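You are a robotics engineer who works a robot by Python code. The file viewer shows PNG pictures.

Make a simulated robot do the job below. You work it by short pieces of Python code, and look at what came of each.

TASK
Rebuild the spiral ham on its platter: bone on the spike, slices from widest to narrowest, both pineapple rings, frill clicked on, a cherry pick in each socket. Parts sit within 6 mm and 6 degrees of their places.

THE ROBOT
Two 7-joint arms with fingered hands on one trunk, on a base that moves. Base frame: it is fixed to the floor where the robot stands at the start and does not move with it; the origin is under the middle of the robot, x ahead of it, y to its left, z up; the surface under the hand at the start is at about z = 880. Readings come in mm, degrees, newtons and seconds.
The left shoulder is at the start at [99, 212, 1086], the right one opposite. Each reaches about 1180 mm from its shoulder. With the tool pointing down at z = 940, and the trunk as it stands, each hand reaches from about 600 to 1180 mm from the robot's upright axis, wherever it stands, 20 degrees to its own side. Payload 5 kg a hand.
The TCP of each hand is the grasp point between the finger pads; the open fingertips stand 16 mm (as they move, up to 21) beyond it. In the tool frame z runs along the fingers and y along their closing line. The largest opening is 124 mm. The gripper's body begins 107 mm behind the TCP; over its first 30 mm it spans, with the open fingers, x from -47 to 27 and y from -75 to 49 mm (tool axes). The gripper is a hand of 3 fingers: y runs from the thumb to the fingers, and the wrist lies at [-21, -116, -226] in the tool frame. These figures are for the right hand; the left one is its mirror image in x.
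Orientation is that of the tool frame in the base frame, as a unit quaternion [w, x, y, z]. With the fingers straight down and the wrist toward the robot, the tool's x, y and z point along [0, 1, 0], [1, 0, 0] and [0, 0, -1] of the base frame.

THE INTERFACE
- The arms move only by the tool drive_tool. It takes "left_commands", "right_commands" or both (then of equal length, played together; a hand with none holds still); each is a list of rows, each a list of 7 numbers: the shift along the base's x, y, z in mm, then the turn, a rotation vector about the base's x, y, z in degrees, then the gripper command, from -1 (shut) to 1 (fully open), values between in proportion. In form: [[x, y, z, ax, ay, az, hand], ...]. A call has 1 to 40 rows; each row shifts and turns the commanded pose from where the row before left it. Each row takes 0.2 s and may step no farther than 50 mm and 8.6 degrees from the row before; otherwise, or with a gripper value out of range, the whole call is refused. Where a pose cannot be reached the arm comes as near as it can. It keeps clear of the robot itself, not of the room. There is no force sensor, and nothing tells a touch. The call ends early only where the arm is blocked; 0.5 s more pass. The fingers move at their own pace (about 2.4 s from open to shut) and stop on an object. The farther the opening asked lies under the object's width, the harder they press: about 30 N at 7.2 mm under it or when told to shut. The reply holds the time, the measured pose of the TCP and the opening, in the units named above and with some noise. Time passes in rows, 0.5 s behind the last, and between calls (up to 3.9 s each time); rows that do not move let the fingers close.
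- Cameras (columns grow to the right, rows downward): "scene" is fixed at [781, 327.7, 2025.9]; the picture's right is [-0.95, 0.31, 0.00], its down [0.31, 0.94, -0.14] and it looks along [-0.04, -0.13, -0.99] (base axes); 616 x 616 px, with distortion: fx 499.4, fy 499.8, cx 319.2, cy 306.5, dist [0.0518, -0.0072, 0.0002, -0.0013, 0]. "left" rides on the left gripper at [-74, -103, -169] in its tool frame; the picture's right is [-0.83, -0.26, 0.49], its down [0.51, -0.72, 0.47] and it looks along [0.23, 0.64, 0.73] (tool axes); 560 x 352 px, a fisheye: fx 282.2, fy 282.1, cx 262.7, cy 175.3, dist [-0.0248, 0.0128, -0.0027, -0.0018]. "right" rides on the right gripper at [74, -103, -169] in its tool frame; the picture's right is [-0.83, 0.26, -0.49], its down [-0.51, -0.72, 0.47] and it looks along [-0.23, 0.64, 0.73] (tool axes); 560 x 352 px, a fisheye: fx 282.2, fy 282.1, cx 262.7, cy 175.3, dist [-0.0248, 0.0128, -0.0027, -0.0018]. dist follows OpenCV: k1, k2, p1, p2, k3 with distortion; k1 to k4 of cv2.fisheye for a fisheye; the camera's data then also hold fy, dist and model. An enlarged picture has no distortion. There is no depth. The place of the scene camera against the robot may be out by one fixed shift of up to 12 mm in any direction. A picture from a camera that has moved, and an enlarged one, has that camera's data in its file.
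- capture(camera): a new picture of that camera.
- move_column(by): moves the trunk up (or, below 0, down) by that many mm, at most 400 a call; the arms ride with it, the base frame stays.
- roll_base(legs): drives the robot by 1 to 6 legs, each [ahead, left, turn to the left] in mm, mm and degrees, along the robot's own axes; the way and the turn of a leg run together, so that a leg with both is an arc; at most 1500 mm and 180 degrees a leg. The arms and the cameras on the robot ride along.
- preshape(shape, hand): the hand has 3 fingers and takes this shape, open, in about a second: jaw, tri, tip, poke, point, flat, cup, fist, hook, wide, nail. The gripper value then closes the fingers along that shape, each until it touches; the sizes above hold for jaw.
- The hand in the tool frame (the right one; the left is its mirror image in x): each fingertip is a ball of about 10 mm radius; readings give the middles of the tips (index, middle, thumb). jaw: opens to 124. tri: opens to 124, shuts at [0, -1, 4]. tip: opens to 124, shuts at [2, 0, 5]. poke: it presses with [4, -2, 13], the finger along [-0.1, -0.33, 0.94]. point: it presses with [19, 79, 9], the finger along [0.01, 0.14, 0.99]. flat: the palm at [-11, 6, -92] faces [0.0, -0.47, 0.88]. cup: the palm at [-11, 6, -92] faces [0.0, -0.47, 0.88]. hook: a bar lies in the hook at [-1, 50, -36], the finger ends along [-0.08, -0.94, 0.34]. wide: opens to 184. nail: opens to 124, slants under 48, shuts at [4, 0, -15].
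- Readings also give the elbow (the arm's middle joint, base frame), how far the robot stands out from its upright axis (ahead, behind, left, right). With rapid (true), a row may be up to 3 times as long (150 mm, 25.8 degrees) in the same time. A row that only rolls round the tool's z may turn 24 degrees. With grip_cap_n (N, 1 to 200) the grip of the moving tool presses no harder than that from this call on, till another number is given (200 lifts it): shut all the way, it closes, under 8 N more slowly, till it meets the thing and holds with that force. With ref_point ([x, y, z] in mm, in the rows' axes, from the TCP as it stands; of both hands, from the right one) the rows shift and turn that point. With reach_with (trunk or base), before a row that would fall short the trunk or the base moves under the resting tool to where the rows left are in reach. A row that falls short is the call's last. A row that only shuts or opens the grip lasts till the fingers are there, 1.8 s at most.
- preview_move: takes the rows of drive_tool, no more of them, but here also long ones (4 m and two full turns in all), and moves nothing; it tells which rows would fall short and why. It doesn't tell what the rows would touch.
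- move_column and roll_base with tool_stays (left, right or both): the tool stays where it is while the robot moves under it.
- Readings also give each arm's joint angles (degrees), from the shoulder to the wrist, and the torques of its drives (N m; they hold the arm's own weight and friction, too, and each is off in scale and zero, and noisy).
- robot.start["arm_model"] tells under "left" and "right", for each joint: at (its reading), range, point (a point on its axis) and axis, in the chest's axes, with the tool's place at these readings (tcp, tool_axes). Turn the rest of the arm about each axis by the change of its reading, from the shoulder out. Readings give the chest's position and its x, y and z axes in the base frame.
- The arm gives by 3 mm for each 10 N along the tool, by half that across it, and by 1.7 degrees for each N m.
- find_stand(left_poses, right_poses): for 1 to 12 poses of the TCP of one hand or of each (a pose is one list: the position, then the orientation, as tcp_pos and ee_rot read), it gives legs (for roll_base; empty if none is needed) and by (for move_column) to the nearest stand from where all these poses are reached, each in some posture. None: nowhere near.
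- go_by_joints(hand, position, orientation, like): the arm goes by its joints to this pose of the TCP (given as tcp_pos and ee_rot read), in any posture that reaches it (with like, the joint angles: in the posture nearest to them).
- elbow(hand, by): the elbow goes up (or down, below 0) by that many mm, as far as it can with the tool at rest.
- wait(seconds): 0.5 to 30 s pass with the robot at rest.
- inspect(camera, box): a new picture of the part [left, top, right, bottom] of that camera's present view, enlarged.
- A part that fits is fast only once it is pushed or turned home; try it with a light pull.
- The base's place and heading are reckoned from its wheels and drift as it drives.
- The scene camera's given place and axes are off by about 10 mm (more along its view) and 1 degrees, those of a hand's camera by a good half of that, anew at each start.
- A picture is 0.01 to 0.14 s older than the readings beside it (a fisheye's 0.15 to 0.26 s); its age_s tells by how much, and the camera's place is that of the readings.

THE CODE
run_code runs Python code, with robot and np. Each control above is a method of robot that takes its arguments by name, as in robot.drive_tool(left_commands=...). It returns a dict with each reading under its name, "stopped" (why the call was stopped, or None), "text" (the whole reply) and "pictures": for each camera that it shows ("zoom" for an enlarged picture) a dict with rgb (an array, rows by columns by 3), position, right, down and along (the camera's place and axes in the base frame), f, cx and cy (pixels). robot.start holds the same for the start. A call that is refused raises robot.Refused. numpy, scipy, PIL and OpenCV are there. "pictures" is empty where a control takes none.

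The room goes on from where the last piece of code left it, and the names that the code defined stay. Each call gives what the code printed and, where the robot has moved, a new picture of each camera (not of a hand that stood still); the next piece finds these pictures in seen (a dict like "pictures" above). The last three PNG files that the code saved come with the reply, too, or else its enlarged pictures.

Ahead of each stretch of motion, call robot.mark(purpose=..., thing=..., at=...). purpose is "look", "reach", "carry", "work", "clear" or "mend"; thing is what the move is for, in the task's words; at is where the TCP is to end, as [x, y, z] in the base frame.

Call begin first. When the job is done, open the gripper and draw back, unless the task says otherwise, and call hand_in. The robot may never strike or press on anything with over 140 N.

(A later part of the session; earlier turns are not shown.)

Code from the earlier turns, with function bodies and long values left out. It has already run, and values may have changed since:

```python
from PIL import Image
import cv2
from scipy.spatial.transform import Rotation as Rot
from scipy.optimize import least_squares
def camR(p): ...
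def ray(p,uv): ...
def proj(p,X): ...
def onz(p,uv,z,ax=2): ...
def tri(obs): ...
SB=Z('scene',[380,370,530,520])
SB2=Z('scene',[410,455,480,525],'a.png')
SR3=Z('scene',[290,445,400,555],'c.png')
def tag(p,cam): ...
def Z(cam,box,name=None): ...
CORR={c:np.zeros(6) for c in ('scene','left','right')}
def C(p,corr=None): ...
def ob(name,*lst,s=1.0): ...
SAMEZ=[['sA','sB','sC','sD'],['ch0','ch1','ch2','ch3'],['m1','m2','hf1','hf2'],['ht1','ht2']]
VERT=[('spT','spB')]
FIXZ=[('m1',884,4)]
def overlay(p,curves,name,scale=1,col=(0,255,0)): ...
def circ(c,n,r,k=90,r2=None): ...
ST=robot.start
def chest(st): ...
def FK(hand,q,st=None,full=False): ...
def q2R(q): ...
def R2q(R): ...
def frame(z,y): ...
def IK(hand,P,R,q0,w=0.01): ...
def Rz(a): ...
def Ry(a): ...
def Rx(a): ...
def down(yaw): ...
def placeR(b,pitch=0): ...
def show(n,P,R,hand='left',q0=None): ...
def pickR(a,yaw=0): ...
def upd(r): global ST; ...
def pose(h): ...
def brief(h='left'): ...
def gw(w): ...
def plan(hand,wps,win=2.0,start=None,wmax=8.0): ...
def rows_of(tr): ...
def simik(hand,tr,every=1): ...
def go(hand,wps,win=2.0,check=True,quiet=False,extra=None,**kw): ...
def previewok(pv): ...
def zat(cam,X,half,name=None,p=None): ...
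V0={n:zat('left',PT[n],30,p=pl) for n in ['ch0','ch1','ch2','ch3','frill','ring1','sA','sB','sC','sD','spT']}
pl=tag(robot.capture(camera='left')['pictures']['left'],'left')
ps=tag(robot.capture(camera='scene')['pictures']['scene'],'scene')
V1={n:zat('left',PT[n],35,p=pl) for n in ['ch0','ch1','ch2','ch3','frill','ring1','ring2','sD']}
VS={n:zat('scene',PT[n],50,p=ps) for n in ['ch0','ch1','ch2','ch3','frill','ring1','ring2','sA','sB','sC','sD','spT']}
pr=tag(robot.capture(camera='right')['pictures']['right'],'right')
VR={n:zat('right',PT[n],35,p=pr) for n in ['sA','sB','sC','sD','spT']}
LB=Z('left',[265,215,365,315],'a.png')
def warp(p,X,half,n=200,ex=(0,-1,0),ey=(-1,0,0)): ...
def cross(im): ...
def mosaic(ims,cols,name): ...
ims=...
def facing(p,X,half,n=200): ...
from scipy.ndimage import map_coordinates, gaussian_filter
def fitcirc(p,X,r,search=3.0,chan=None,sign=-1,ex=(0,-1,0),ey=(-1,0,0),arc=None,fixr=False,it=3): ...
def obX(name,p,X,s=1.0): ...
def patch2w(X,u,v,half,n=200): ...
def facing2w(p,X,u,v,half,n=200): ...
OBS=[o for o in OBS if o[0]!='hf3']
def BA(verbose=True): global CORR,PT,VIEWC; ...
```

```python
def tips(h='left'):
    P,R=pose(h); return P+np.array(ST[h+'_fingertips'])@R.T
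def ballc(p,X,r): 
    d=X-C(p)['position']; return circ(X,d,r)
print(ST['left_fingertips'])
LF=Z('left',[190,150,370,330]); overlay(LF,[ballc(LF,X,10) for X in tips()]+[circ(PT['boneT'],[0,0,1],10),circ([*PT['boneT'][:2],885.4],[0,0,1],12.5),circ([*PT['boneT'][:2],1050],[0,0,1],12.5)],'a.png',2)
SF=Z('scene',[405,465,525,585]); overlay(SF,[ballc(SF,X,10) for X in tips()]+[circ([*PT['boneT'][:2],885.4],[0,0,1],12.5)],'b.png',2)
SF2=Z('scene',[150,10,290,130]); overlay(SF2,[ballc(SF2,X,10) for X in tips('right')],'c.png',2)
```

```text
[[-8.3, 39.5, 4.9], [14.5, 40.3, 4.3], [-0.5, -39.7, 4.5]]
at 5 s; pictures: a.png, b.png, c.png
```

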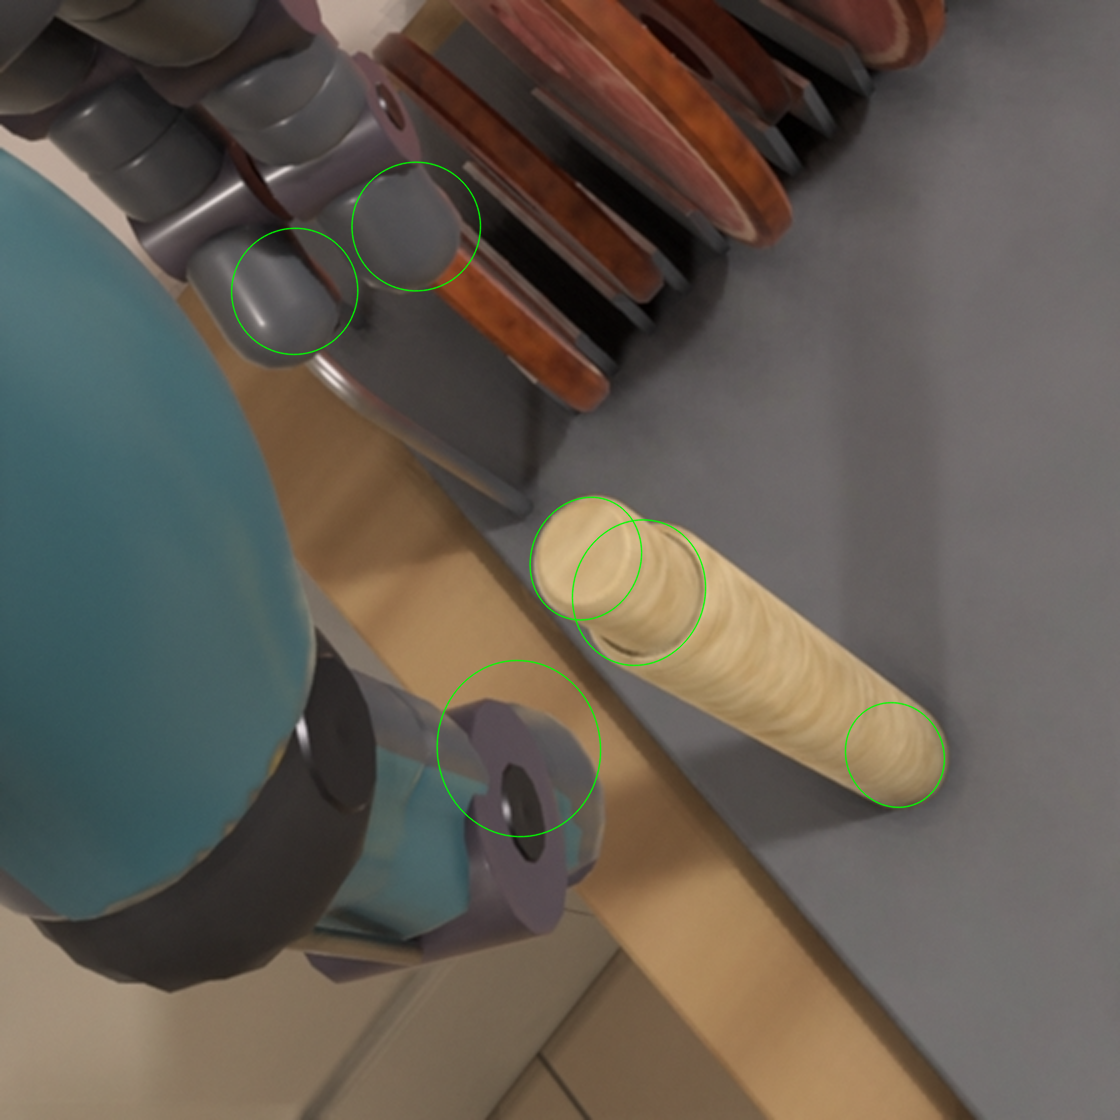

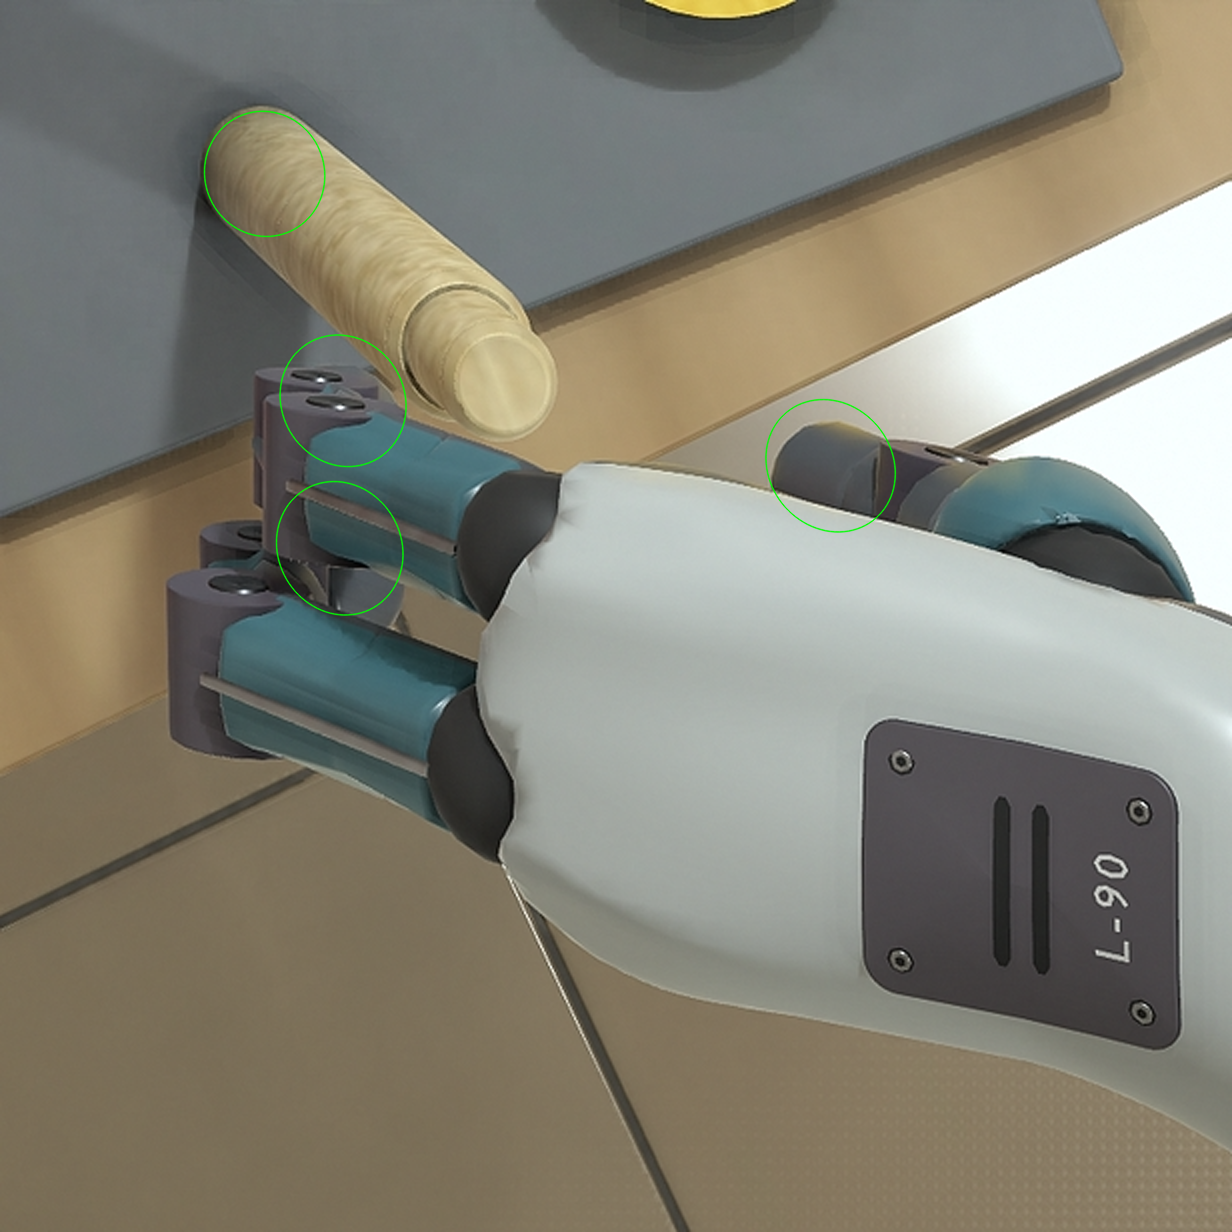

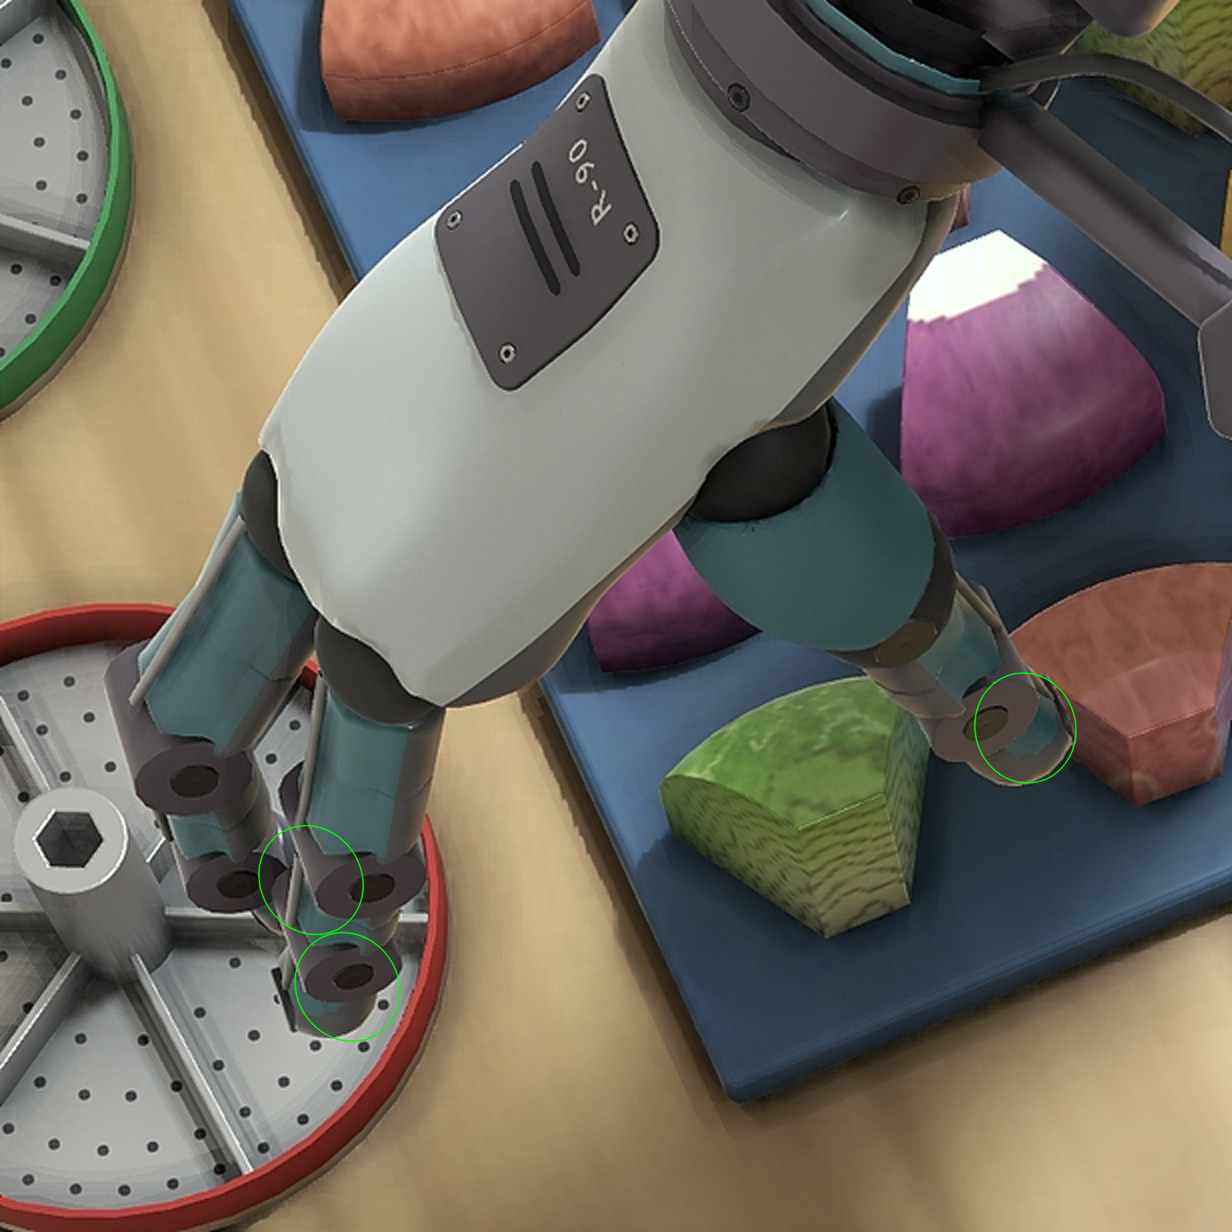

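```python
TOBS=[]  # (name or known tool point (left-hand form), hand, P, R, pic, uv, sigma_mm)
def tob(pt,hand,pic,uv,s,st=None):
    st=st or ST; TOBS.append((pt,hand,np.array(st[hand+'_tcp_pos'],float),q2R(st[hand+'_ee_rot']),pic,np.array(uv,float),s))
h2=lambda u,v:((u+.5)/2-.5,(v+.5)/2-.5)
# screws: 0 front index side, 1 rear index side, 2 rear far side, 3 front far side
for i,uv in enumerate([(428,244),(523,224),(551,303),(454,322)]): tob('scr%d'%i,'left',SB,uv,0.4,robot.start)
for i,uv in enumerate([(901,761),(1139,811),(1141,1013),(900,960)]): tob('scr%d'%i,'left',SF,h2(*uv),0.4)
for i,uv in enumerate([(507,353),(631,233),(582,100),(454,218)]): tob('scr%d'%i,'right',SF2,h2(*uv),0.4)
ft=np.array(ST['left_fingertips'])
for X,uv in zip(ft,[(404,232),(279,303),(515,788)]): tob(X,'left',LF,h2(*uv),2.0)
tob(ft[2],'left',SF,h2(835,487),2.0); tob(ft[1],'left',SF,h2(340,570),2.0)
fr=np.array(ST['right_fingertips'])*[-1,1,1]
tob(fr[2],'right',SF2,h2(1020,730),2.0); tob(fr[0],'right',SF2,h2(333,982),2.0)
TP={'scr%d'%i:np.array([0,20,-140.]) for i in range(4)}
def BA(verbose=True):
    global CORR,PT,TP
    names=sorted({o[0] for o in OBS}); cams=['scene','left','right']; tn=sorted({o[0] for o in TOBS if isinstance(o[0],str)})
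    key=lambda p:(p['cam'],)+tuple(np.round(p['position']/3).astype(int))
    views=sorted({key(o[1]) for o in OBS if o[1]['cam']!='scene'}); nv=len(views)
    hk=lambda o:(o[1],)+tuple(np.round(o[2],1)); hv=sorted({hk(o) for o in TOBS if o[4]['cam']!=o[1]}); nh=len(hv)
    x0=[CORR[c] for c in cams]+[np.zeros(6*nv),np.zeros(3*nh)]+[TP[n] for n in tn]
    for n in names: x0.append(PT[n] if n in PT else tri([(C(o[1]),o[2]) for o in OBS if o[0]==n])[0])
    x0=np.concatenate(x0); oh=18+6*nv; ot=oh+3*nh; o0=ot+3*len(tn)
    I=np.array([names.index(o[0]) for o in OBS]);K=np.array([cams.index(o[1]['cam']) for o in OBS]);Vv=np.array([views.index(key(o[1])) if o[1]['cam']!='scene' else nv for o in OBS])
    RR=np.array([camR(o[1]) for o in OBS]);PP=np.array([o[1]['position'] for o in OBS]);DD=np.array([camR(o[1])@ray(o[1],o[2]) for o in OBS]);SS=np.array([o[3]*(0.0004 if o[1]['cam']=='scene' else 0.001) for o in OBS])
    tK=np.array([cams.index(o[4]['cam']) for o in TOBS]);tRR=np.array([camR(o[4]) for o in TOBS]);tPP=np.array([o[4]['position'] for o in TOBS]);tDD=np.array([camR(o[4])@ray(o[4],o[5]) for o in TOBS]);tS=np.array([o[6] for o in TOBS])
    tP=np.array([o[2] for o in TOBS]);tR=np.array([o[3]*([-1,1,1] if o[1]=='right' else [1,1,1]) for o in TOBS]);tH=np.array([hv.index(hk(o)) if o[4]['cam']!=o[1] else nh for o in TOBS])
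    tI=np.array([tn.index(o[0]) if isinstance(o[0],str) else -1 for o in TOBS]);tX0=np.array([np.zeros(3) if isinstance(o[0],str) else o[0] for o in TOBS])
    def res(x,det=False):
        cs=x[:18].reshape(3,6); vs=np.vstack([x[18:oh].reshape(-1,6),np.zeros(6)]); hs=np.vstack([x[oh:ot].reshape(-1,3),np.zeros(3)]); T=np.vstack([x[ot:o0].reshape(-1,3),np.zeros(3)]); X=x[o0:].reshape(-1,3)
        c=cs[K]+vs[Vv]
        v=Rot.from_rotvec(np.radians(c[:,:3])).apply(np.einsum('nij,nj->ni',RR,X[I]-PP)-c[:,3:]); n=np.linalg.norm(v,axis=1)
        e=v/n[:,None]-DD
        W=tP+hs[tH]+np.einsum('nij,nj->ni',tR,T[tI]+tX0); c=cs[tK]
        v2=Rot.from_rotvec(np.radians(c[:,:3])).apply(np.einsum('nij,nj->ni',tRR,W-tPP)-c[:,3:]); n2=np.linalg.norm(v2,axis=1); e2=v2-n2[:,None]*tDD
        if det: return np.linalg.norm(e,axis=1)*n,np.linalg.norm(e2,axis=1)
        r=list((e/SS[:,None]).ravel())+list((e2/tS[:,None]).ravel())+list(cs[0][:3]/1.0)+list(cs[0][3:]/12)
        for k in (1,2): r+=list(cs[k][:3]/0.5)+list(cs[k][3:]/4)
        r+=list((vs[:-1,:3]/0.08).ravel())+list((vs[:-1,3:]/0.4).ravel())+list(hs[:-1].ravel()/0.5)
        g=lambda n:X[names.index(n)]
        for grp in SAMEZ:
            z=np.array([g(n)[2] for n in grp]); r+=list((z-z.mean())/0.3)
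        for a,b in VERT: r+=list((g(a)-g(b))[:2]/0.5)
        for n,z,s in FIXZ: r.append((g(n)[2]-z)/s)
        return np.array(r)
    sol=least_squares(res,x0,loss='soft_l1',f_scale=2)
    CORR={c:sol.x[6*i:6*i+6] for i,c in enumerate(cams)}
    PT.update({n:sol.x[o0+3*i:o0+3+3*i] for i,n in enumerate(names)}); TP.update({n:sol.x[ot+3*i:ot+3+3*i] for i,n in enumerate(tn)})
    sd=np.sqrt(np.diag(np.linalg.inv(sol.jac.T@sol.jac)))
    if verbose:
        dd,d2=res(sol.x,True)
        for i,c in enumerate(cams): print(c,np.round(CORR[c],2).tolist(),'sd',np.round(sd[6*i:6*i+6],2).tolist())
        print('views',np.round(sol.x[18:oh].reshape(-1,6),2).tolist()); print('hands',sol.x[oh:ot].reshape(-1,3).round(1).tolist()); print('tool',{k:v.round(1).tolist() for k,v in TP.items()},d2)
        for i,n in enumerate(names):
            if verbose is True or n in verbose: print(n,PT[n],'sd',sd[o0+3*i:o0+3+3*i],'res',dd[I==i])
BA()
```

```text
scene [-0.4, -0.02, -0.17, -1.48, -5.06, 28.12] sd [0.2, 0.25, 0.09, 3.98, 3.34, 2.03]
left [0.05, 0.35, 0.1, 0.77, -2.92, 5.22] sd [0.15, 0.17, 0.13, 1.13, 1.28, 1.84]
right [-0.07, 0.03, 0.05, 0.08, 3.8, -4.77] sd [0.23, 0.24, 0.17, 2.16, 2.45, 1.9]
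views [[-0.04, -0.04, 0.05, -0.11, 0.03, -0.25], [0.01, -0.01, -0.07, 0.06, 0.04, -0.05], [0.03, 0.06, 0.01, 0.1, -0.06, 0.32], [-0.03, 0.05, -0.03, -0.15, -0.12, -0.07], [0.03, -0.05, 0.03, 0.16, 0.15, 0.03]]
hands [[-0.4, -0.3, 0.1], [0.4, 0.4, 0.1], [0.2, 0.1, -0.1]]
tool {'scr0': [-1.4, 0.4, -144.0], 'scr1': [-1.2, -24.6, -161.8], 'scr2': [23.4, -23.9, -162.3], 'scr3': [23.0, 1.7, -146.0]} [0.1 0.1 0.1 0.1 0.1 0.1 0.1 0.1 0.1 0.1 0.  0.  1.  0.4 2.7 0.7 0.8 1.1 2. ]
boneT [ 622.3  593.3 1072.2] sd [1.  1.  1.9] res [0.2 0.1]
ch0 [524.4 184.9 946.9] sd [1.4 1.  2.1] res [0.3 0.2 0.4 0.1]
ch1 [524.9 236.4 947. ] sd [1.3 1.  2.1] res [0.2 0.3 0.4 0.2]
ch2 [522.9 287.1 946.9] sd [1.3 0.9 2.1] res [0.1 0.1 0.1 0.3]
ch3 [521.4 337.2 946.9] sd [1.3 0.9 2.1] res [0.2 0.3 0.2 0.2]
frill [704.  177.3 922.6] sd [1.3 0.9 2.3] res [0.2 0.6 0.5]
hf1 [863.4 169.5 886.1] sd [1.8 1.2 2.6] res [0.5 1.1]
hf2 [762.7 166.7 886.1] sd [1.6 1.1 2.5] res [0.4 0.7 1.5]
ht1 [860.1 169.2 988.8] sd [1.7 1.2 2.5] res [1.2 0.8 1.5]
ht2 [764.8 166.6 988.8] sd [1.7 1.2 2.5] res [2.5 1.2 2.4]
m1 [462.8 141.6 886. ] sd [1.8 1.4 2.5] res [0.2 0.2]
m2 [932.1 155.4 886. ] sd [1.9 1.3 2.6] res [1.1 2.5]
ring1 [512.2 454.7 902.1] sd [1.4 1.  2.3] res [0.1 0.1 0.1]
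ring2 [514.4 556.  902.1] sd [1.4 1.1 2.3] res [0.1 0.1]
sA [ 788.4 -156.9  918.7] sd [1.6 1.7 2.4] res [0.3 0.1 0.1 0.1 0.2]
sB [ 945.9 -114.7  918.7] sd [1.8 1.5 2.4] res [0.3 0.9 0.1 0.  0.1]
sC [903.8  43.  918.7] sd [1.6 1.1 2.4] res [0.4 0.9 0.8 0.2 0.1 0.2]
sD [746.1   0.9 918.7] sd [1.4 1.2 2.4] res [0.2 0.3 0.1 0.1 0.1]
spB [845.8 -57.  898.3] sd [1.6 1.4 2.9] res [1.5 0.6 3. ]
spT [845.9 -57.  961.7] sd [1.5 1.3 2.3] res [0.2 0.5 0.4 0.3 0.8]
at 5 s; pictures: none, as the robot has not moved
```

```python
R=down(-20); Pg=np.r_[PT['boneT'][:2],1027]-R@np.array([2.5,1.4,0])
robot.mark(purpose='reach',thing='bone',at=Pg.tolist())
go('left',[(Pg+[0,0,60],R,gw(55),30),(Pg,R,gw(44),22)],extra=[[0,0,0,0,0,0,-1]])
print(Pg,ST['left_fingertips'])
pl=tag(robot.capture(camera='left')['pictures']['left'],'left')
Lg=Z('left',[190,150,400,340],'a.png')
Sg=Z('scene',[400,440,510,550],'b.png')
```

```text
7 rows
t 8.3 stopped None left [ 619.9  590.  1027.9] z [0.003, 0.002, -1.0] y [0.94, -0.341, 0.002] w 16.9
  q [33.5, 67.9, 20.2, 104.1, 80.3, -82.1, -11.9] elbow [121.2, 661.6, 1054.3] chest [58.9, -0.6, 1227.2] base [1.5, 0.2, -0.1]
[ 620.1  591.5 1027. ] [[-8.6, 19.1, 5.2], [15.4, 16.2, 4.4], [-0.4, -19.3, 3.1]]
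at 8 s; pictures: scene, left, a.png, b.png
```

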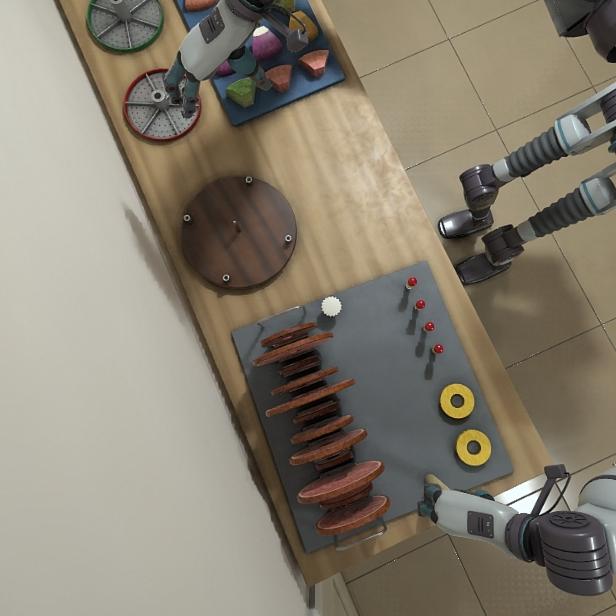

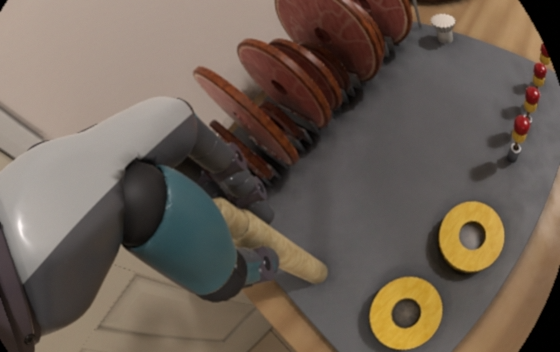

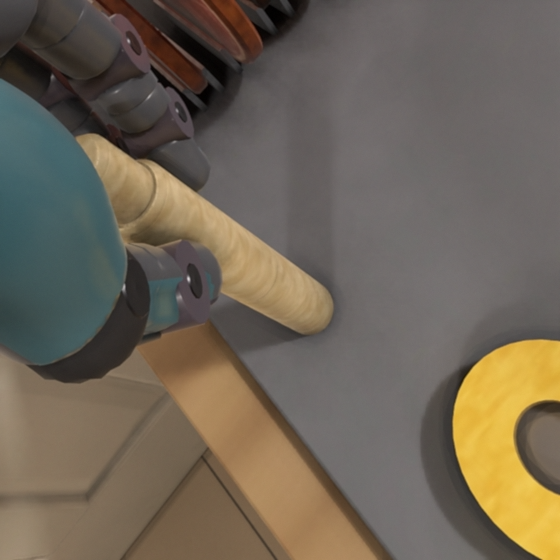

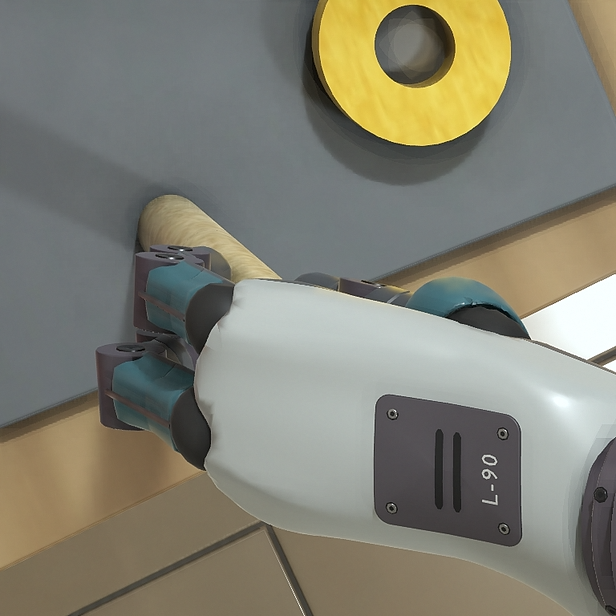

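```python
def screws(hand,name=None,add=True,st=None):
    """find the plate's screws in the scene camera near their predicted places"""
    P,R=pose(hand); M=R*([-1,1,1] if hand=='right' else [1,1,1])
    Ws=[P+M@TP['scr%d'%i] for i in range(4)]
    p=zat('scene',np.mean(Ws,0),50); n=np.cross(Ws[1]-Ws[0],Ws[3]-Ws[0]); n/=np.linalg.norm(n)
    ex=Ws[1]-Ws[0];ex/=np.linalg.norm(ex);ey=np.cross(n,ex); ims=[];out=[]
    for i,W in enumerate(Ws):
        im=warp(p,W,6,120,ex,ey); g=im.astype(np.float32).mean(2)
        yy,xx=np.mgrid[-25:26,-25:26]; rr=np.hypot(xx,yy)*0.1
        t=(np.exp(-((rr-1.2)/0.35)**2)-0.8*np.exp(-(rr/0.55)**2)-0.5*np.exp(-((rr-2.0)/0.3)**2)).astype(np.float32)
        m=cv2.matchTemplate(g,t,cv2.TM_CCOEFF_NORMED); _,mx,_,loc=cv2.minMaxLoc(m)
        X=W+(loc[0]+25-59.5)*0.1*ex+(loc[1]+25-59.5)*0.1*ey; out.append((X-W,mx))
        im=im.copy(); cv2.circle(im,(loc[0]+25,loc[1]+25),20,(0,255,0)); ims.append(im)
        if add and mx>0.45: tob('scr%d'%i,hand,p,proj(C(p),X),0.4)
    if name: mosaic(ims,4,name)
    print('screws',[(d.round(1).tolist(),round(m,2)) for d,m in out])
screws('left','b.png')
def addrings(p,cam='left'):
    for n in ('ring1','ring2'):
        u,v=proj(C(p),PT[n])
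        if not(30<u<530 and 30<v<322): continue
        z=zat(cam,PT[n],50,p=p)
        X,r,e=fitcirc(z,PT[n],36.5,3,chan=[.5,.5,-.3]); X2,r2,e2=fitcirc(z,X,15.3,1.5,chan=[.5,.5,-.3],sign=1)
        print(n,X-PT[n],round(r,2),round(e,2),X2-PT[n],round(r2,2),round(e2,2))
        if e2<0.15: obX(n,z,X2,0.7)
addrings(pl)
Lf=zat('left',PT['frill'],35,p=pl); mosaic([cross(facing(Lf,PT['frill'],35,400)),cross(facing(zat('left',PT['ch3'],45,p=pl),PT['ch3']-[0,0,20],45,400))],2,'c.png')
BA(['boneT','spT'])
b=PT['boneT']
overlay(Lg,[circ(b,[0,0,1],10),circ([*b[:2],886],[0,0,1],12.5),circ([*b[:2],1050],[0,0,1],12.5)]+[ballc(Lg,X,10) for X in tips()],'a.png',2)
```

```text
screws [([1.9, 0.5, -1.0], 0.38), ([2.2, 0.6, -1.1], 0.24), ([2.1, 1.0, -0.9], 0.29), ([2.1, 1.2, -0.9], 0.29)]
ring1 [ 2.2 -1.7  0. ] 36.65 0.04 [ 2.1 -1.7  0. ] 15.36 0.03
ring2 [ 2.1 -1.   0. ] 36.62 0.04 [ 2.1 -1.   0. ] 15.32 0.04
scene [-0.41, 0.08, -0.18, 0.02, -4.87, 28.84] sd [0.19, 0.24, 0.08, 3.9, 3.21, 1.99]
left [-0.08, 0.42, 0.13, 1.18, -2.69, 4.94] sd [0.14, 0.16, 0.12, 1.11, 1.28, 1.84]
right [-0.1, -0.02, 0.04, -0.39, 2.72, -5.68] sd [0.22, 0.24, 0.17, 2.14, 2.38, 1.89]
views [[-0.05, -0.03, 0.07, -0.14, -0.05, -0.19], [-0.01, 0.01, -0.06, -0.01, -0.09, 0.01], [0.1, -0.05, -0.05, 0.15, 0.52, -0.22], [-0.03, 0.08, 0.04, 0.07, -0.34, 0.47], [-0.03, 0.05, -0.02, -0.16, -0.12, -0.06], [0.03, -0.05, 0.02, 0.16, 0.15, 0.02]]
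hands [[-0.4, -0.2, 0.1], [0.4, 0.2, 0.0], [0.1, 0.1, -0.1]]
tool {'scr0': [-1.4, 0.1, -143.3], 'scr1': [-1.2, -24.9, -161.1], 'scr2': [23.4, -24.2, -161.6], 'scr3': [23.0, 1.5, -145.4]} [0.1 0.1 0.1 0.1 0.1 0.1 0.  0.1 0.1 0.1 0.  0.  1.3 0.4 2.7 0.9 1.  1.2 1.8]
boneT [ 622.6  592.7 1072.9] sd [1.  1.  1.9] res [0.1 0. ]
spT [845.9 -56.2 963.6] sd [1.4 1.3 2.3] res [0.2 0.5 0.4 0.3 0.7]
at 8 s; pictures: b.png, c.png, a.png
```

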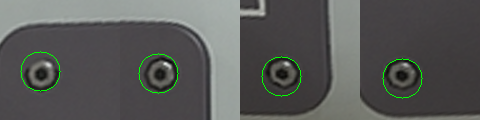

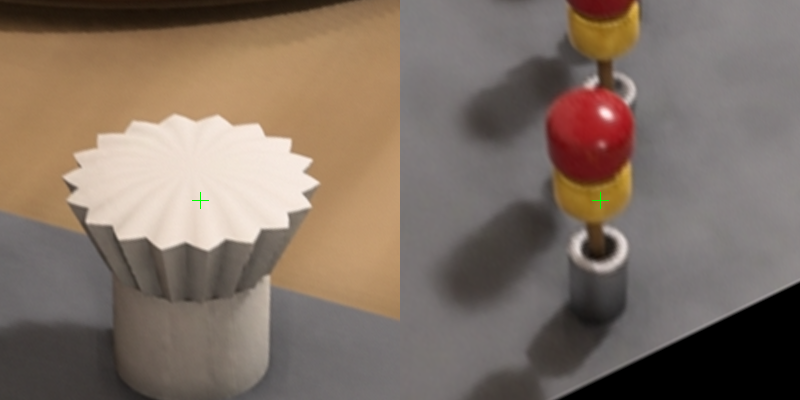

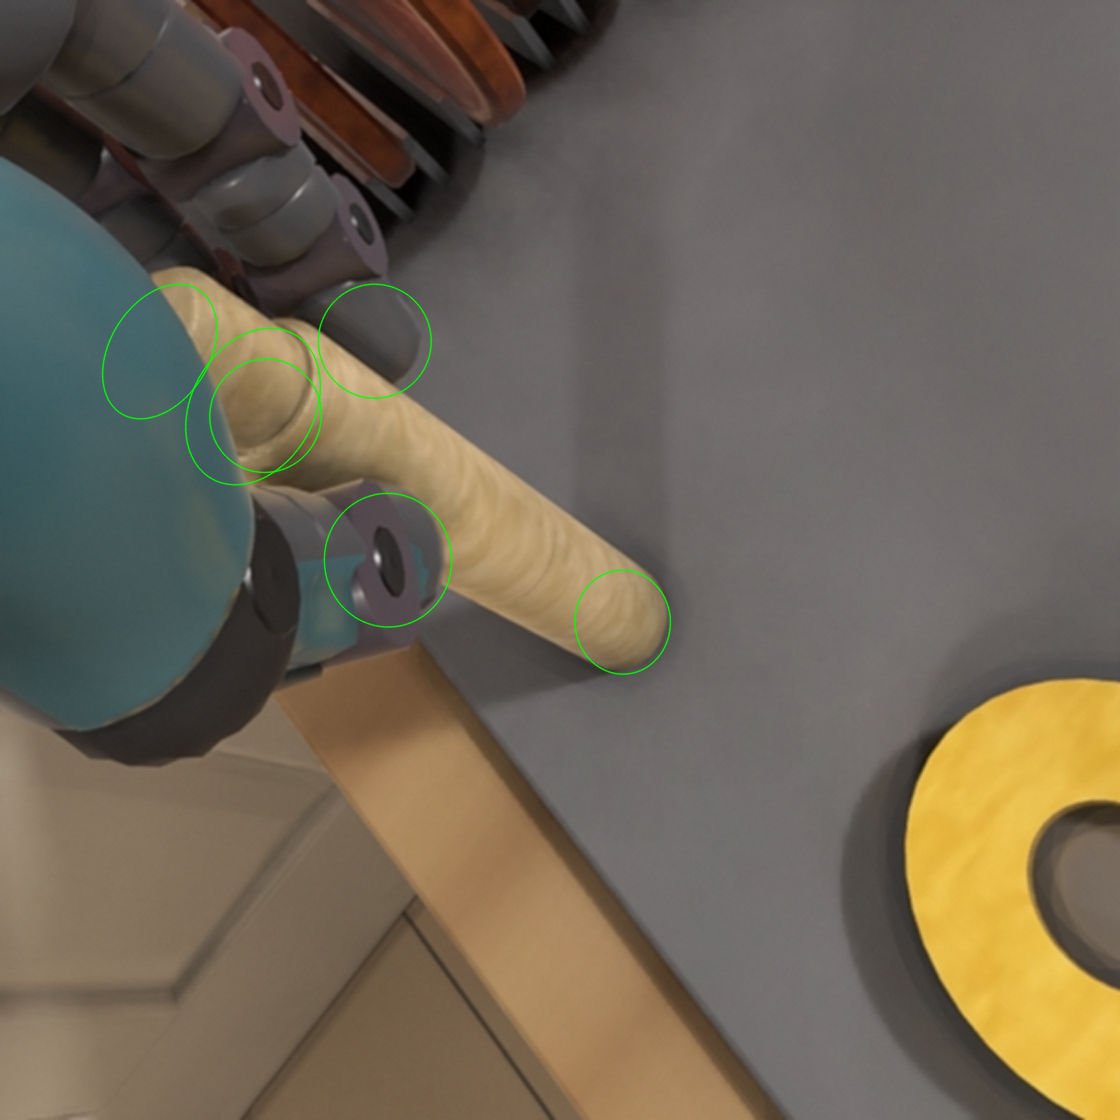

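```python
import inspect as _i
def screws(hand,name=None,add=True):
    P,R=pose(hand); M=R*([-1,1,1] if hand=='right' else [1,1,1])
    Ws=[P+M@TP['scr%d'%i] for i in range(4)]
    p=zat('scene',np.mean(Ws,0),50); n=np.cross(Ws[1]-Ws[0],Ws[3]-Ws[0]); n/=np.linalg.norm(n)
    ex=Ws[1]-Ws[0];ex/=np.linalg.norm(ex);ey=np.cross(n,ex); ims=[];out=[]
    for i,W in enumerate(Ws):
        im=warp(p,W,7,140,ex,ey); g=im.astype(np.float32).mean(2)
        yy,xx=np.mgrid[-22:23,-22:23]; rr=np.hypot(xx,yy)*0.1
        t=(np.exp(-((rr-0.9)/0.35)**2)-1.2*np.exp(-(rr/0.45)**2)-0.3*np.exp(-((rr-1.6)/0.3)**2)).astype(np.float32)
        m=cv2.matchTemplate(g,t,cv2.TM_CCOEFF_NORMED); _,mx,_,loc=cv2.minMaxLoc(m)
        X=W+(loc[0]+22-69.5)*0.1*ex+(loc[1]+22-69.5)*0.1*ey; out.append((X-W,mx))
        im=im.copy(); cv2.circle(im,(loc[0]+22,loc[1]+22),20,(0,255,0)); ims.append(im)
        if add and mx>0.55: tob('scr%d'%i,hand,p,proj(C(p),X),0.4)
    if name: mosaic(ims,4,name)
    print('screws',[(d.round(1).tolist(),round(m,2)) for d,m in out])
screws('left')
P,R=pose('left'); boneB_t=R.T@(np.r_[PT['boneT'][:2],886.3]-P); print('bone bottom in tool',boneB_t)
R2_=down(-45); Pt=PT['spT']+[0,0,12]-R2_@boneB_t
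wps=[(P+[0,0,45],R,-1,18),(P+[5,-10,100],R,-1,30),([645,170,1130],down(-35),-1,45),([745,10,1130],down(-42),-1,45),(Pt+[-15,10,8],R2_,-1,35),(Pt,R2_,-1,15)]
tr=plan('left',wps); simik('left',tr,3); print(Pt,len(tr))
```

```text
screws [([2.1, 0.6, -1.1], 0.74), ([2.2, 0.6, -1.1], 0.68), ([2.0, 0.6, -1.0], 0.76), ([2.1, 0.7, -1.1], 0.75)]
bone bottom in tool [  3.    1.3 141.6]
0 [ 619.9  590.  1027.9] -1 [ 33.3  67.8  20.6 104.2  80.3 -82.2 -12.1] 0.0 elb [ 123.1  658.9 1051.8]
3 [ 620.1  589.6 1064.5] -1.0 [ 36.6  70.7  19.2 103.7  82.8 -83.6 -10.7] 0.0 elb [ 129.9  666.5 1076.4]
6 [ 626.2  551.1 1126.7] -1.0 [ 49.5  76.2   7.7 105.2  87.3 -84.   -5.2] 0.0 elb [ 148.4  676.9 1127.9]
9 [ 632.8  418.8 1128.7] -1.0 [ 67.   68.1  -7.8 115.1  82.2 -89.3   5.7] 0.0 elb [ 217.7  653.1 1095.6]
12 [ 639.4  284.6 1129.4] -1.0 [ 79.3  55.7 -19.6 121.   76.  -95.6  15.3] 0.0 elb [ 313.3  599.7 1065.9]
15 [ 657.3  154.1 1130. ] -1.0 [ 87.9  42.1 -30.3 120.7  69.5 -99.3  21.4] 0.0 elb [ 407.4  518.3 1055.6]
18 [ 726.6   39.9 1130. ] -1.0 [ 94.6  28.6 -39.1 108.3  63.1 -97.2  18.2] 0.0 elb [ 481.   420.1 1066.4]
21 [ 807.9  -33.6 1126.2] -1.0 [ 99.4  19.  -43.6  91.7  60.2 -91.9  10.1] 0.0 elb [ 519.4  343.4 1089.4]
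24 [ 842.9  -57.4 1117.3] -1.0 [100.9  15.5 -44.9  84.2  59.1 -88.9   6.6] 0.0 elb [ 529.4  314.5 1098.1]
[ 842.9  -57.4 1117.3] 25
at 8 s; pictures: 085_zoom.png
```

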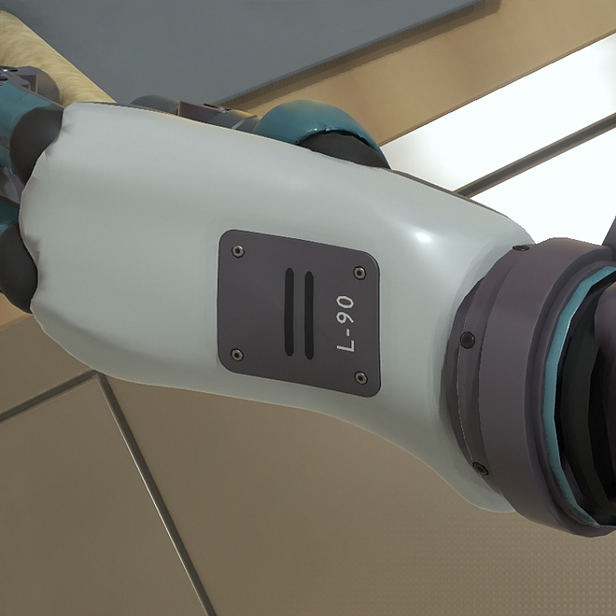

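```python
robot.mark(purpose='carry',thing='bone',at=(Pt-[0,0,77]).tolist())
go('left',wps)
pl=tag(robot.capture(camera='left')['pictures']['left'],'left')
pr=tag(robot.capture(camera='right')['pictures']['right'],'right')
ps=tag(robot.capture(camera='scene')['pictures']['scene'],'scene')
A=zat('left',PT['spT']+[0,0,10],45,'a.png',pl);B=zat('right',PT['spT']+[0,0,30],45,'b.png',pr);Cc=zat('scene',PT['spT'],50,'c.png',ps)
```

```text
24 rows
t 13.5 stopped None left [ 844.1  -58.2 1117.3] z [0.0, 0.0, -1.0] y [0.704, -0.71, 0.0] w 16.2
  q [101.0, 15.7, -45.5, 84.0, 59.6, -88.3, 6.5] elbow [529.7, 313.5, 1100.1] chest [59.1, 1.5, 1229.2] base [1.5, 0.2, -0.1]
at 14 s; pictures: scene, left, a.png, b.png, c.png
```

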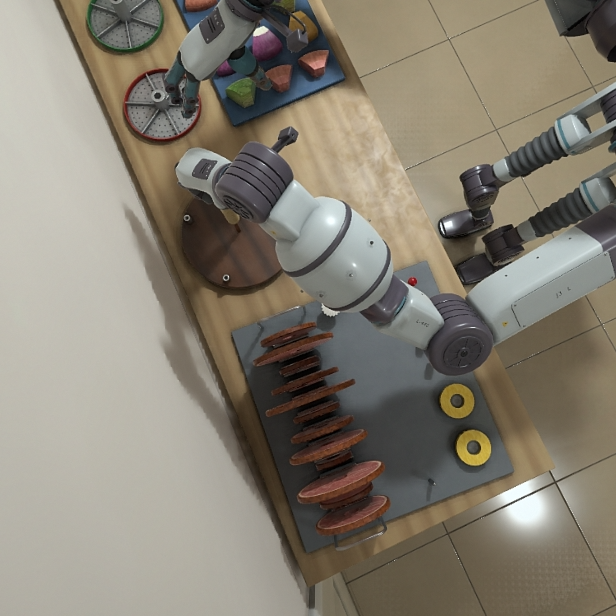

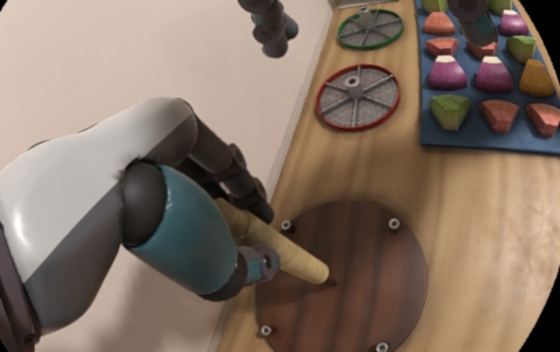

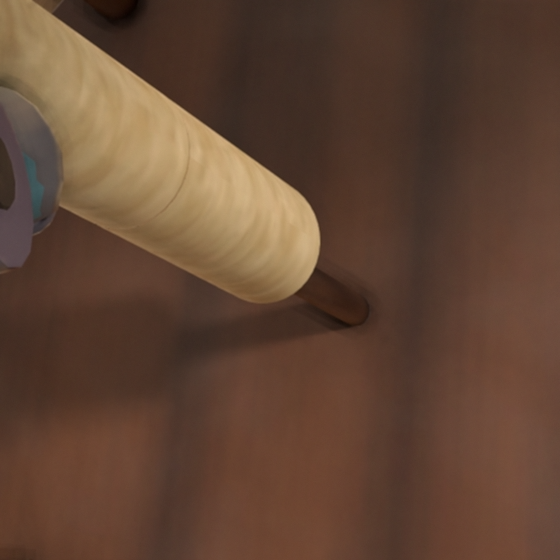

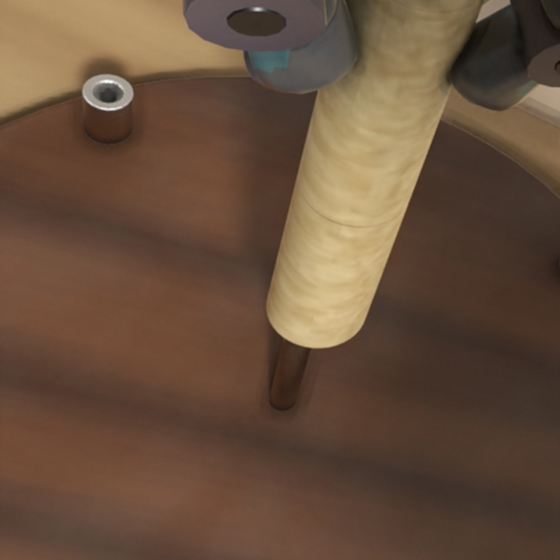

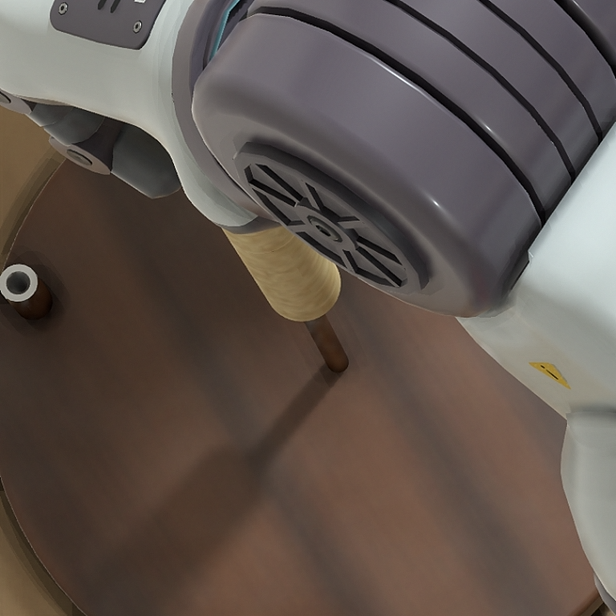

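```python
def addsock(p,cam,names=('sA','sB','sC','sD'),add=True,name=None,half=30):
    ims=[]
    for n in names:
        u,v=proj(C(p),PT[n]); H,W=p['rgb'].shape[:2]
        if not(6<u<W-6 and 4<v<H-4): continue
        z=zat(cam,PT[n],half if cam!='scene' else 50,p=p)
        im=warp(z,PT[n],15,150); g=im.astype(np.float32).mean(2)
        yy,xx=np.mgrid[-42:43,-42:43]; rr=np.hypot(xx,yy)*0.2; t=((rr>4.2)&(rr<7)).astype(np.float32)
        _,mx,_,loc=cv2.minMaxLoc(cv2.matchTemplate(g,t,cv2.TM_CCOEFF_NORMED))
        X0=PT[n]+(loc[0]+42-74.5)*0.2*np.array([0,-1,0])+(loc[1]+42-74.5)*0.2*np.array([-1,0,0])
        X,r,e=fitcirc(z,X0,7,1.2); ok=mx>0.6 and e<0.15 and abs(r-7.05)<0.4
        print(cam,n,X-PT[n],round(r,2),round(e,2),round(mx,2),ok); ims.append(cross(warp(z,X,15)))
        if ok and add: obX(n,z,X,0.6)
    if name and ims: mosaic(ims,4,name)
addsock(pl,'left'); addsock(pr,'right'); screws('left')
BA(['spT','sA','sB','sC','sD'])
def sil_edges(p,X0,ax,r,ss,search=2.5,sign=-1,chan=None,sides=(-1,1)):
    q=C(p); im=p['rgb'].astype(float); g=gaussian_filter(im.mean(2) if chan is None else im@np.array(chan,float),0.8); out=[]
    for s in ss:
        X=X0+ax*s; d=X-q['position']; l=np.cross(ax,d); l/=np.linalg.norm(l)
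        for sd in sides:
            rr=r+np.linspace(-search,search,81); uv=proj(q,X+np.outer(rr*sd,l))
            if uv.min()<1 or uv.max()>g.shape[0]-2: continue
            gr=gaussian_filter(np.gradient(map_coordinates(g,[uv[:,1],uv[:,0]],order=1)),1.5); gr=gr*sign if sign else np.abs(gr)
            j=gr.argmax(); out.append((q['position'],ray(q,uv[j]),sd,uv[j],gr[j]))
    return out
def fitcyl(E,X0,r,vertical=False):
    Pp=np.array([e[0] for e in E]);D=np.array([e[1] for e in E]);S=np.array([e[2] for e in E])
    def f(x):
        ax=np.array([0,0,1.]) if vertical else np.array([x[3],x[4],1]); ax=ax/np.linalg.norm(ax); n=np.cross(ax,D); n/=np.linalg.norm(n,axis=1,keepdims=True)
        return np.einsum('ij,ij->i',Pp-np.array([x[0],x[1],X0[2]]),n)*S-x[2]
    s=least_squares(f,[X0[0],X0[1],r,0,0],loss='cauchy',f_scale=0.2)
    return np.array([s.x[0],s.x[1],X0[2]]),s.x[2],np.degrees(s.x[3:]),np.median(np.abs(s.fun))
up=np.array([0,0,1.])
P,R=pose('left'); bb=P+R@boneB_t; print('bone bottom predicted',bb,'spike',PT['spT'])
E=sil_edges(A,bb,up,12.5,np.arange(3,70,3),4)+sil_edges(B,bb,up,12.5,np.arange(3,100,3),4)+sil_edges(Cc,bb,up,12.5,np.arange(2,25,2),4)
bf=fitcyl(E,bb,12.5); print('bone',bf, np.round(bf[2],2).tolist())
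ax=np.r_[np.radians(bf[2]),1]
for p,nm in ((A,'a.png'),(B,'b.png'),(Cc,'c.png')):
    overlay(p,[circ(bf[0],ax,bf[1]),circ(bf[0]+ax*70,ax,bf[1]),circ([*PT['spT'][:2],898],up,3.5),circ([*PT['spT'][:2],930],up,3.5),PT['spT']],nm,2)
```

```text
left sA [-0.2  1.   0. ] 7.01 0.03 0.9 True
left sB [-0.1  0.2  0. ] 7.02 0.03 0.89 True
left sC [ 0.4 -0.1  0. ] 7.02 0.03 0.87 True
left sD [0.6 0.5 0. ] 6.95 0.03 0.79 True
right sA [ 0.7 -0.4  0. ] 7.02 0.03 0.89 True
right sB [ 0.7 -0.4  0. ] 7.04 0.03 0.9 True
right sC [ 0.4 -0.8  0. ] 7.05 0.03 0.87 True
right sD [ 0.8 -0.4  0. ] 7.01 0.03 0.83 True
screws [([0.5, 1.9, 0.9], 0.52), ([0.6, 1.7, 0.7], 0.65), ([0.5, 1.6, 0.7], 0.66), ([0.5, 1.9, 0.9], 0.57)]
scene [-0.5, -0.07, -0.16, -1.89, -3.34, 29.3] sd [0.15, 0.19, 0.04, 3.15, 2.43, 1.54]
left [-0.02, 0.46, 0.15, 1.31, -3.15, 3.72] sd [0.11, 0.13, 0.07, 0.91, 1.03, 1.55]
right [-0.15, 0.06, -0.04, -0.55, 3.34, -6.38] sd [0.2, 0.22, 0.15, 1.85, 1.98, 1.73]
views [[-0.06, -0.02, 0.03, -0.2, -0.01, -0.13], [-0.01, 0.01, -0.1, -0.03, -0.06, 0.08], [0.1, -0.05, -0.05, 0.16, 0.54, -0.22], [-0.04, 0.07, 0.03, 0.07, -0.34, 0.46], [0.03, -0.0, 0.09, 0.07, -0.08, -0.14], [-0.03, 0.02, -0.02, -0.13, -0.12, -0.01], [0.03, -0.02, 0.02, 0.13, 0.15, -0.04]]
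hands [[-0.7, -0.5, 0.1], [1.2, 0.1, -0.1], [-0.2, 0.2, 0.1], [0.0, 0.1, -0.1], [0.3, 0.0, -0.0]]
tool {'scr0': [-0.5, 0.3, -141.3], 'scr1': [-0.1, -24.7, -159.0], 'scr2': [24.5, -24.1, -159.7], 'scr3': [24.2, 1.6, -143.1]} [0.1 0.2 0.1 0.1 0.1 0.1 0.  0.1 0.1 0.1 0.  0.1 1.4 0.6 3.  1.2 1.3 1.5 1.4 0.1 0.2 0.1 0.2 0.1 0.  0.1]
sA [ 787.8 -155.1  921.7] sd [1.1 0.9 1.9] res [0.4 0.2 0.1 0.6 0.3 0.2 0.7]
sB [ 944.8 -113.2  921.7] sd [1.3 0.9 1.9] res [0.4 0.8 0.  0.6 0.2 0.1 0.6]
sC [902.8  43.8 921.7] sd [1.2 0.7 1.9] res [0.6 0.9 0.9 0.  0.8 0.1 0.1 0.8]
sD [745.8   2.  921.7] sd [1.  0.7 1.9] res [0.3 0.4 0.2 0.6 0.2 0.1 0.7]
spT [844.9 -55.5 964.7] sd [1.1 0.8 1.9] res [0.1 0.7 0.4 0.5 0.7]
bone bottom predicted [847.1 -57.  975.7] spike [844.9 -55.5 964.7]
bone (array([844.1, -58.9, 975.7]), np.float64(13.183947680801555), array([3. , 0.1]), np.float64(0.12041112811707322)) [2.95, 0.07]
at 14 s; pictures: a.png, b.png, c.png
```

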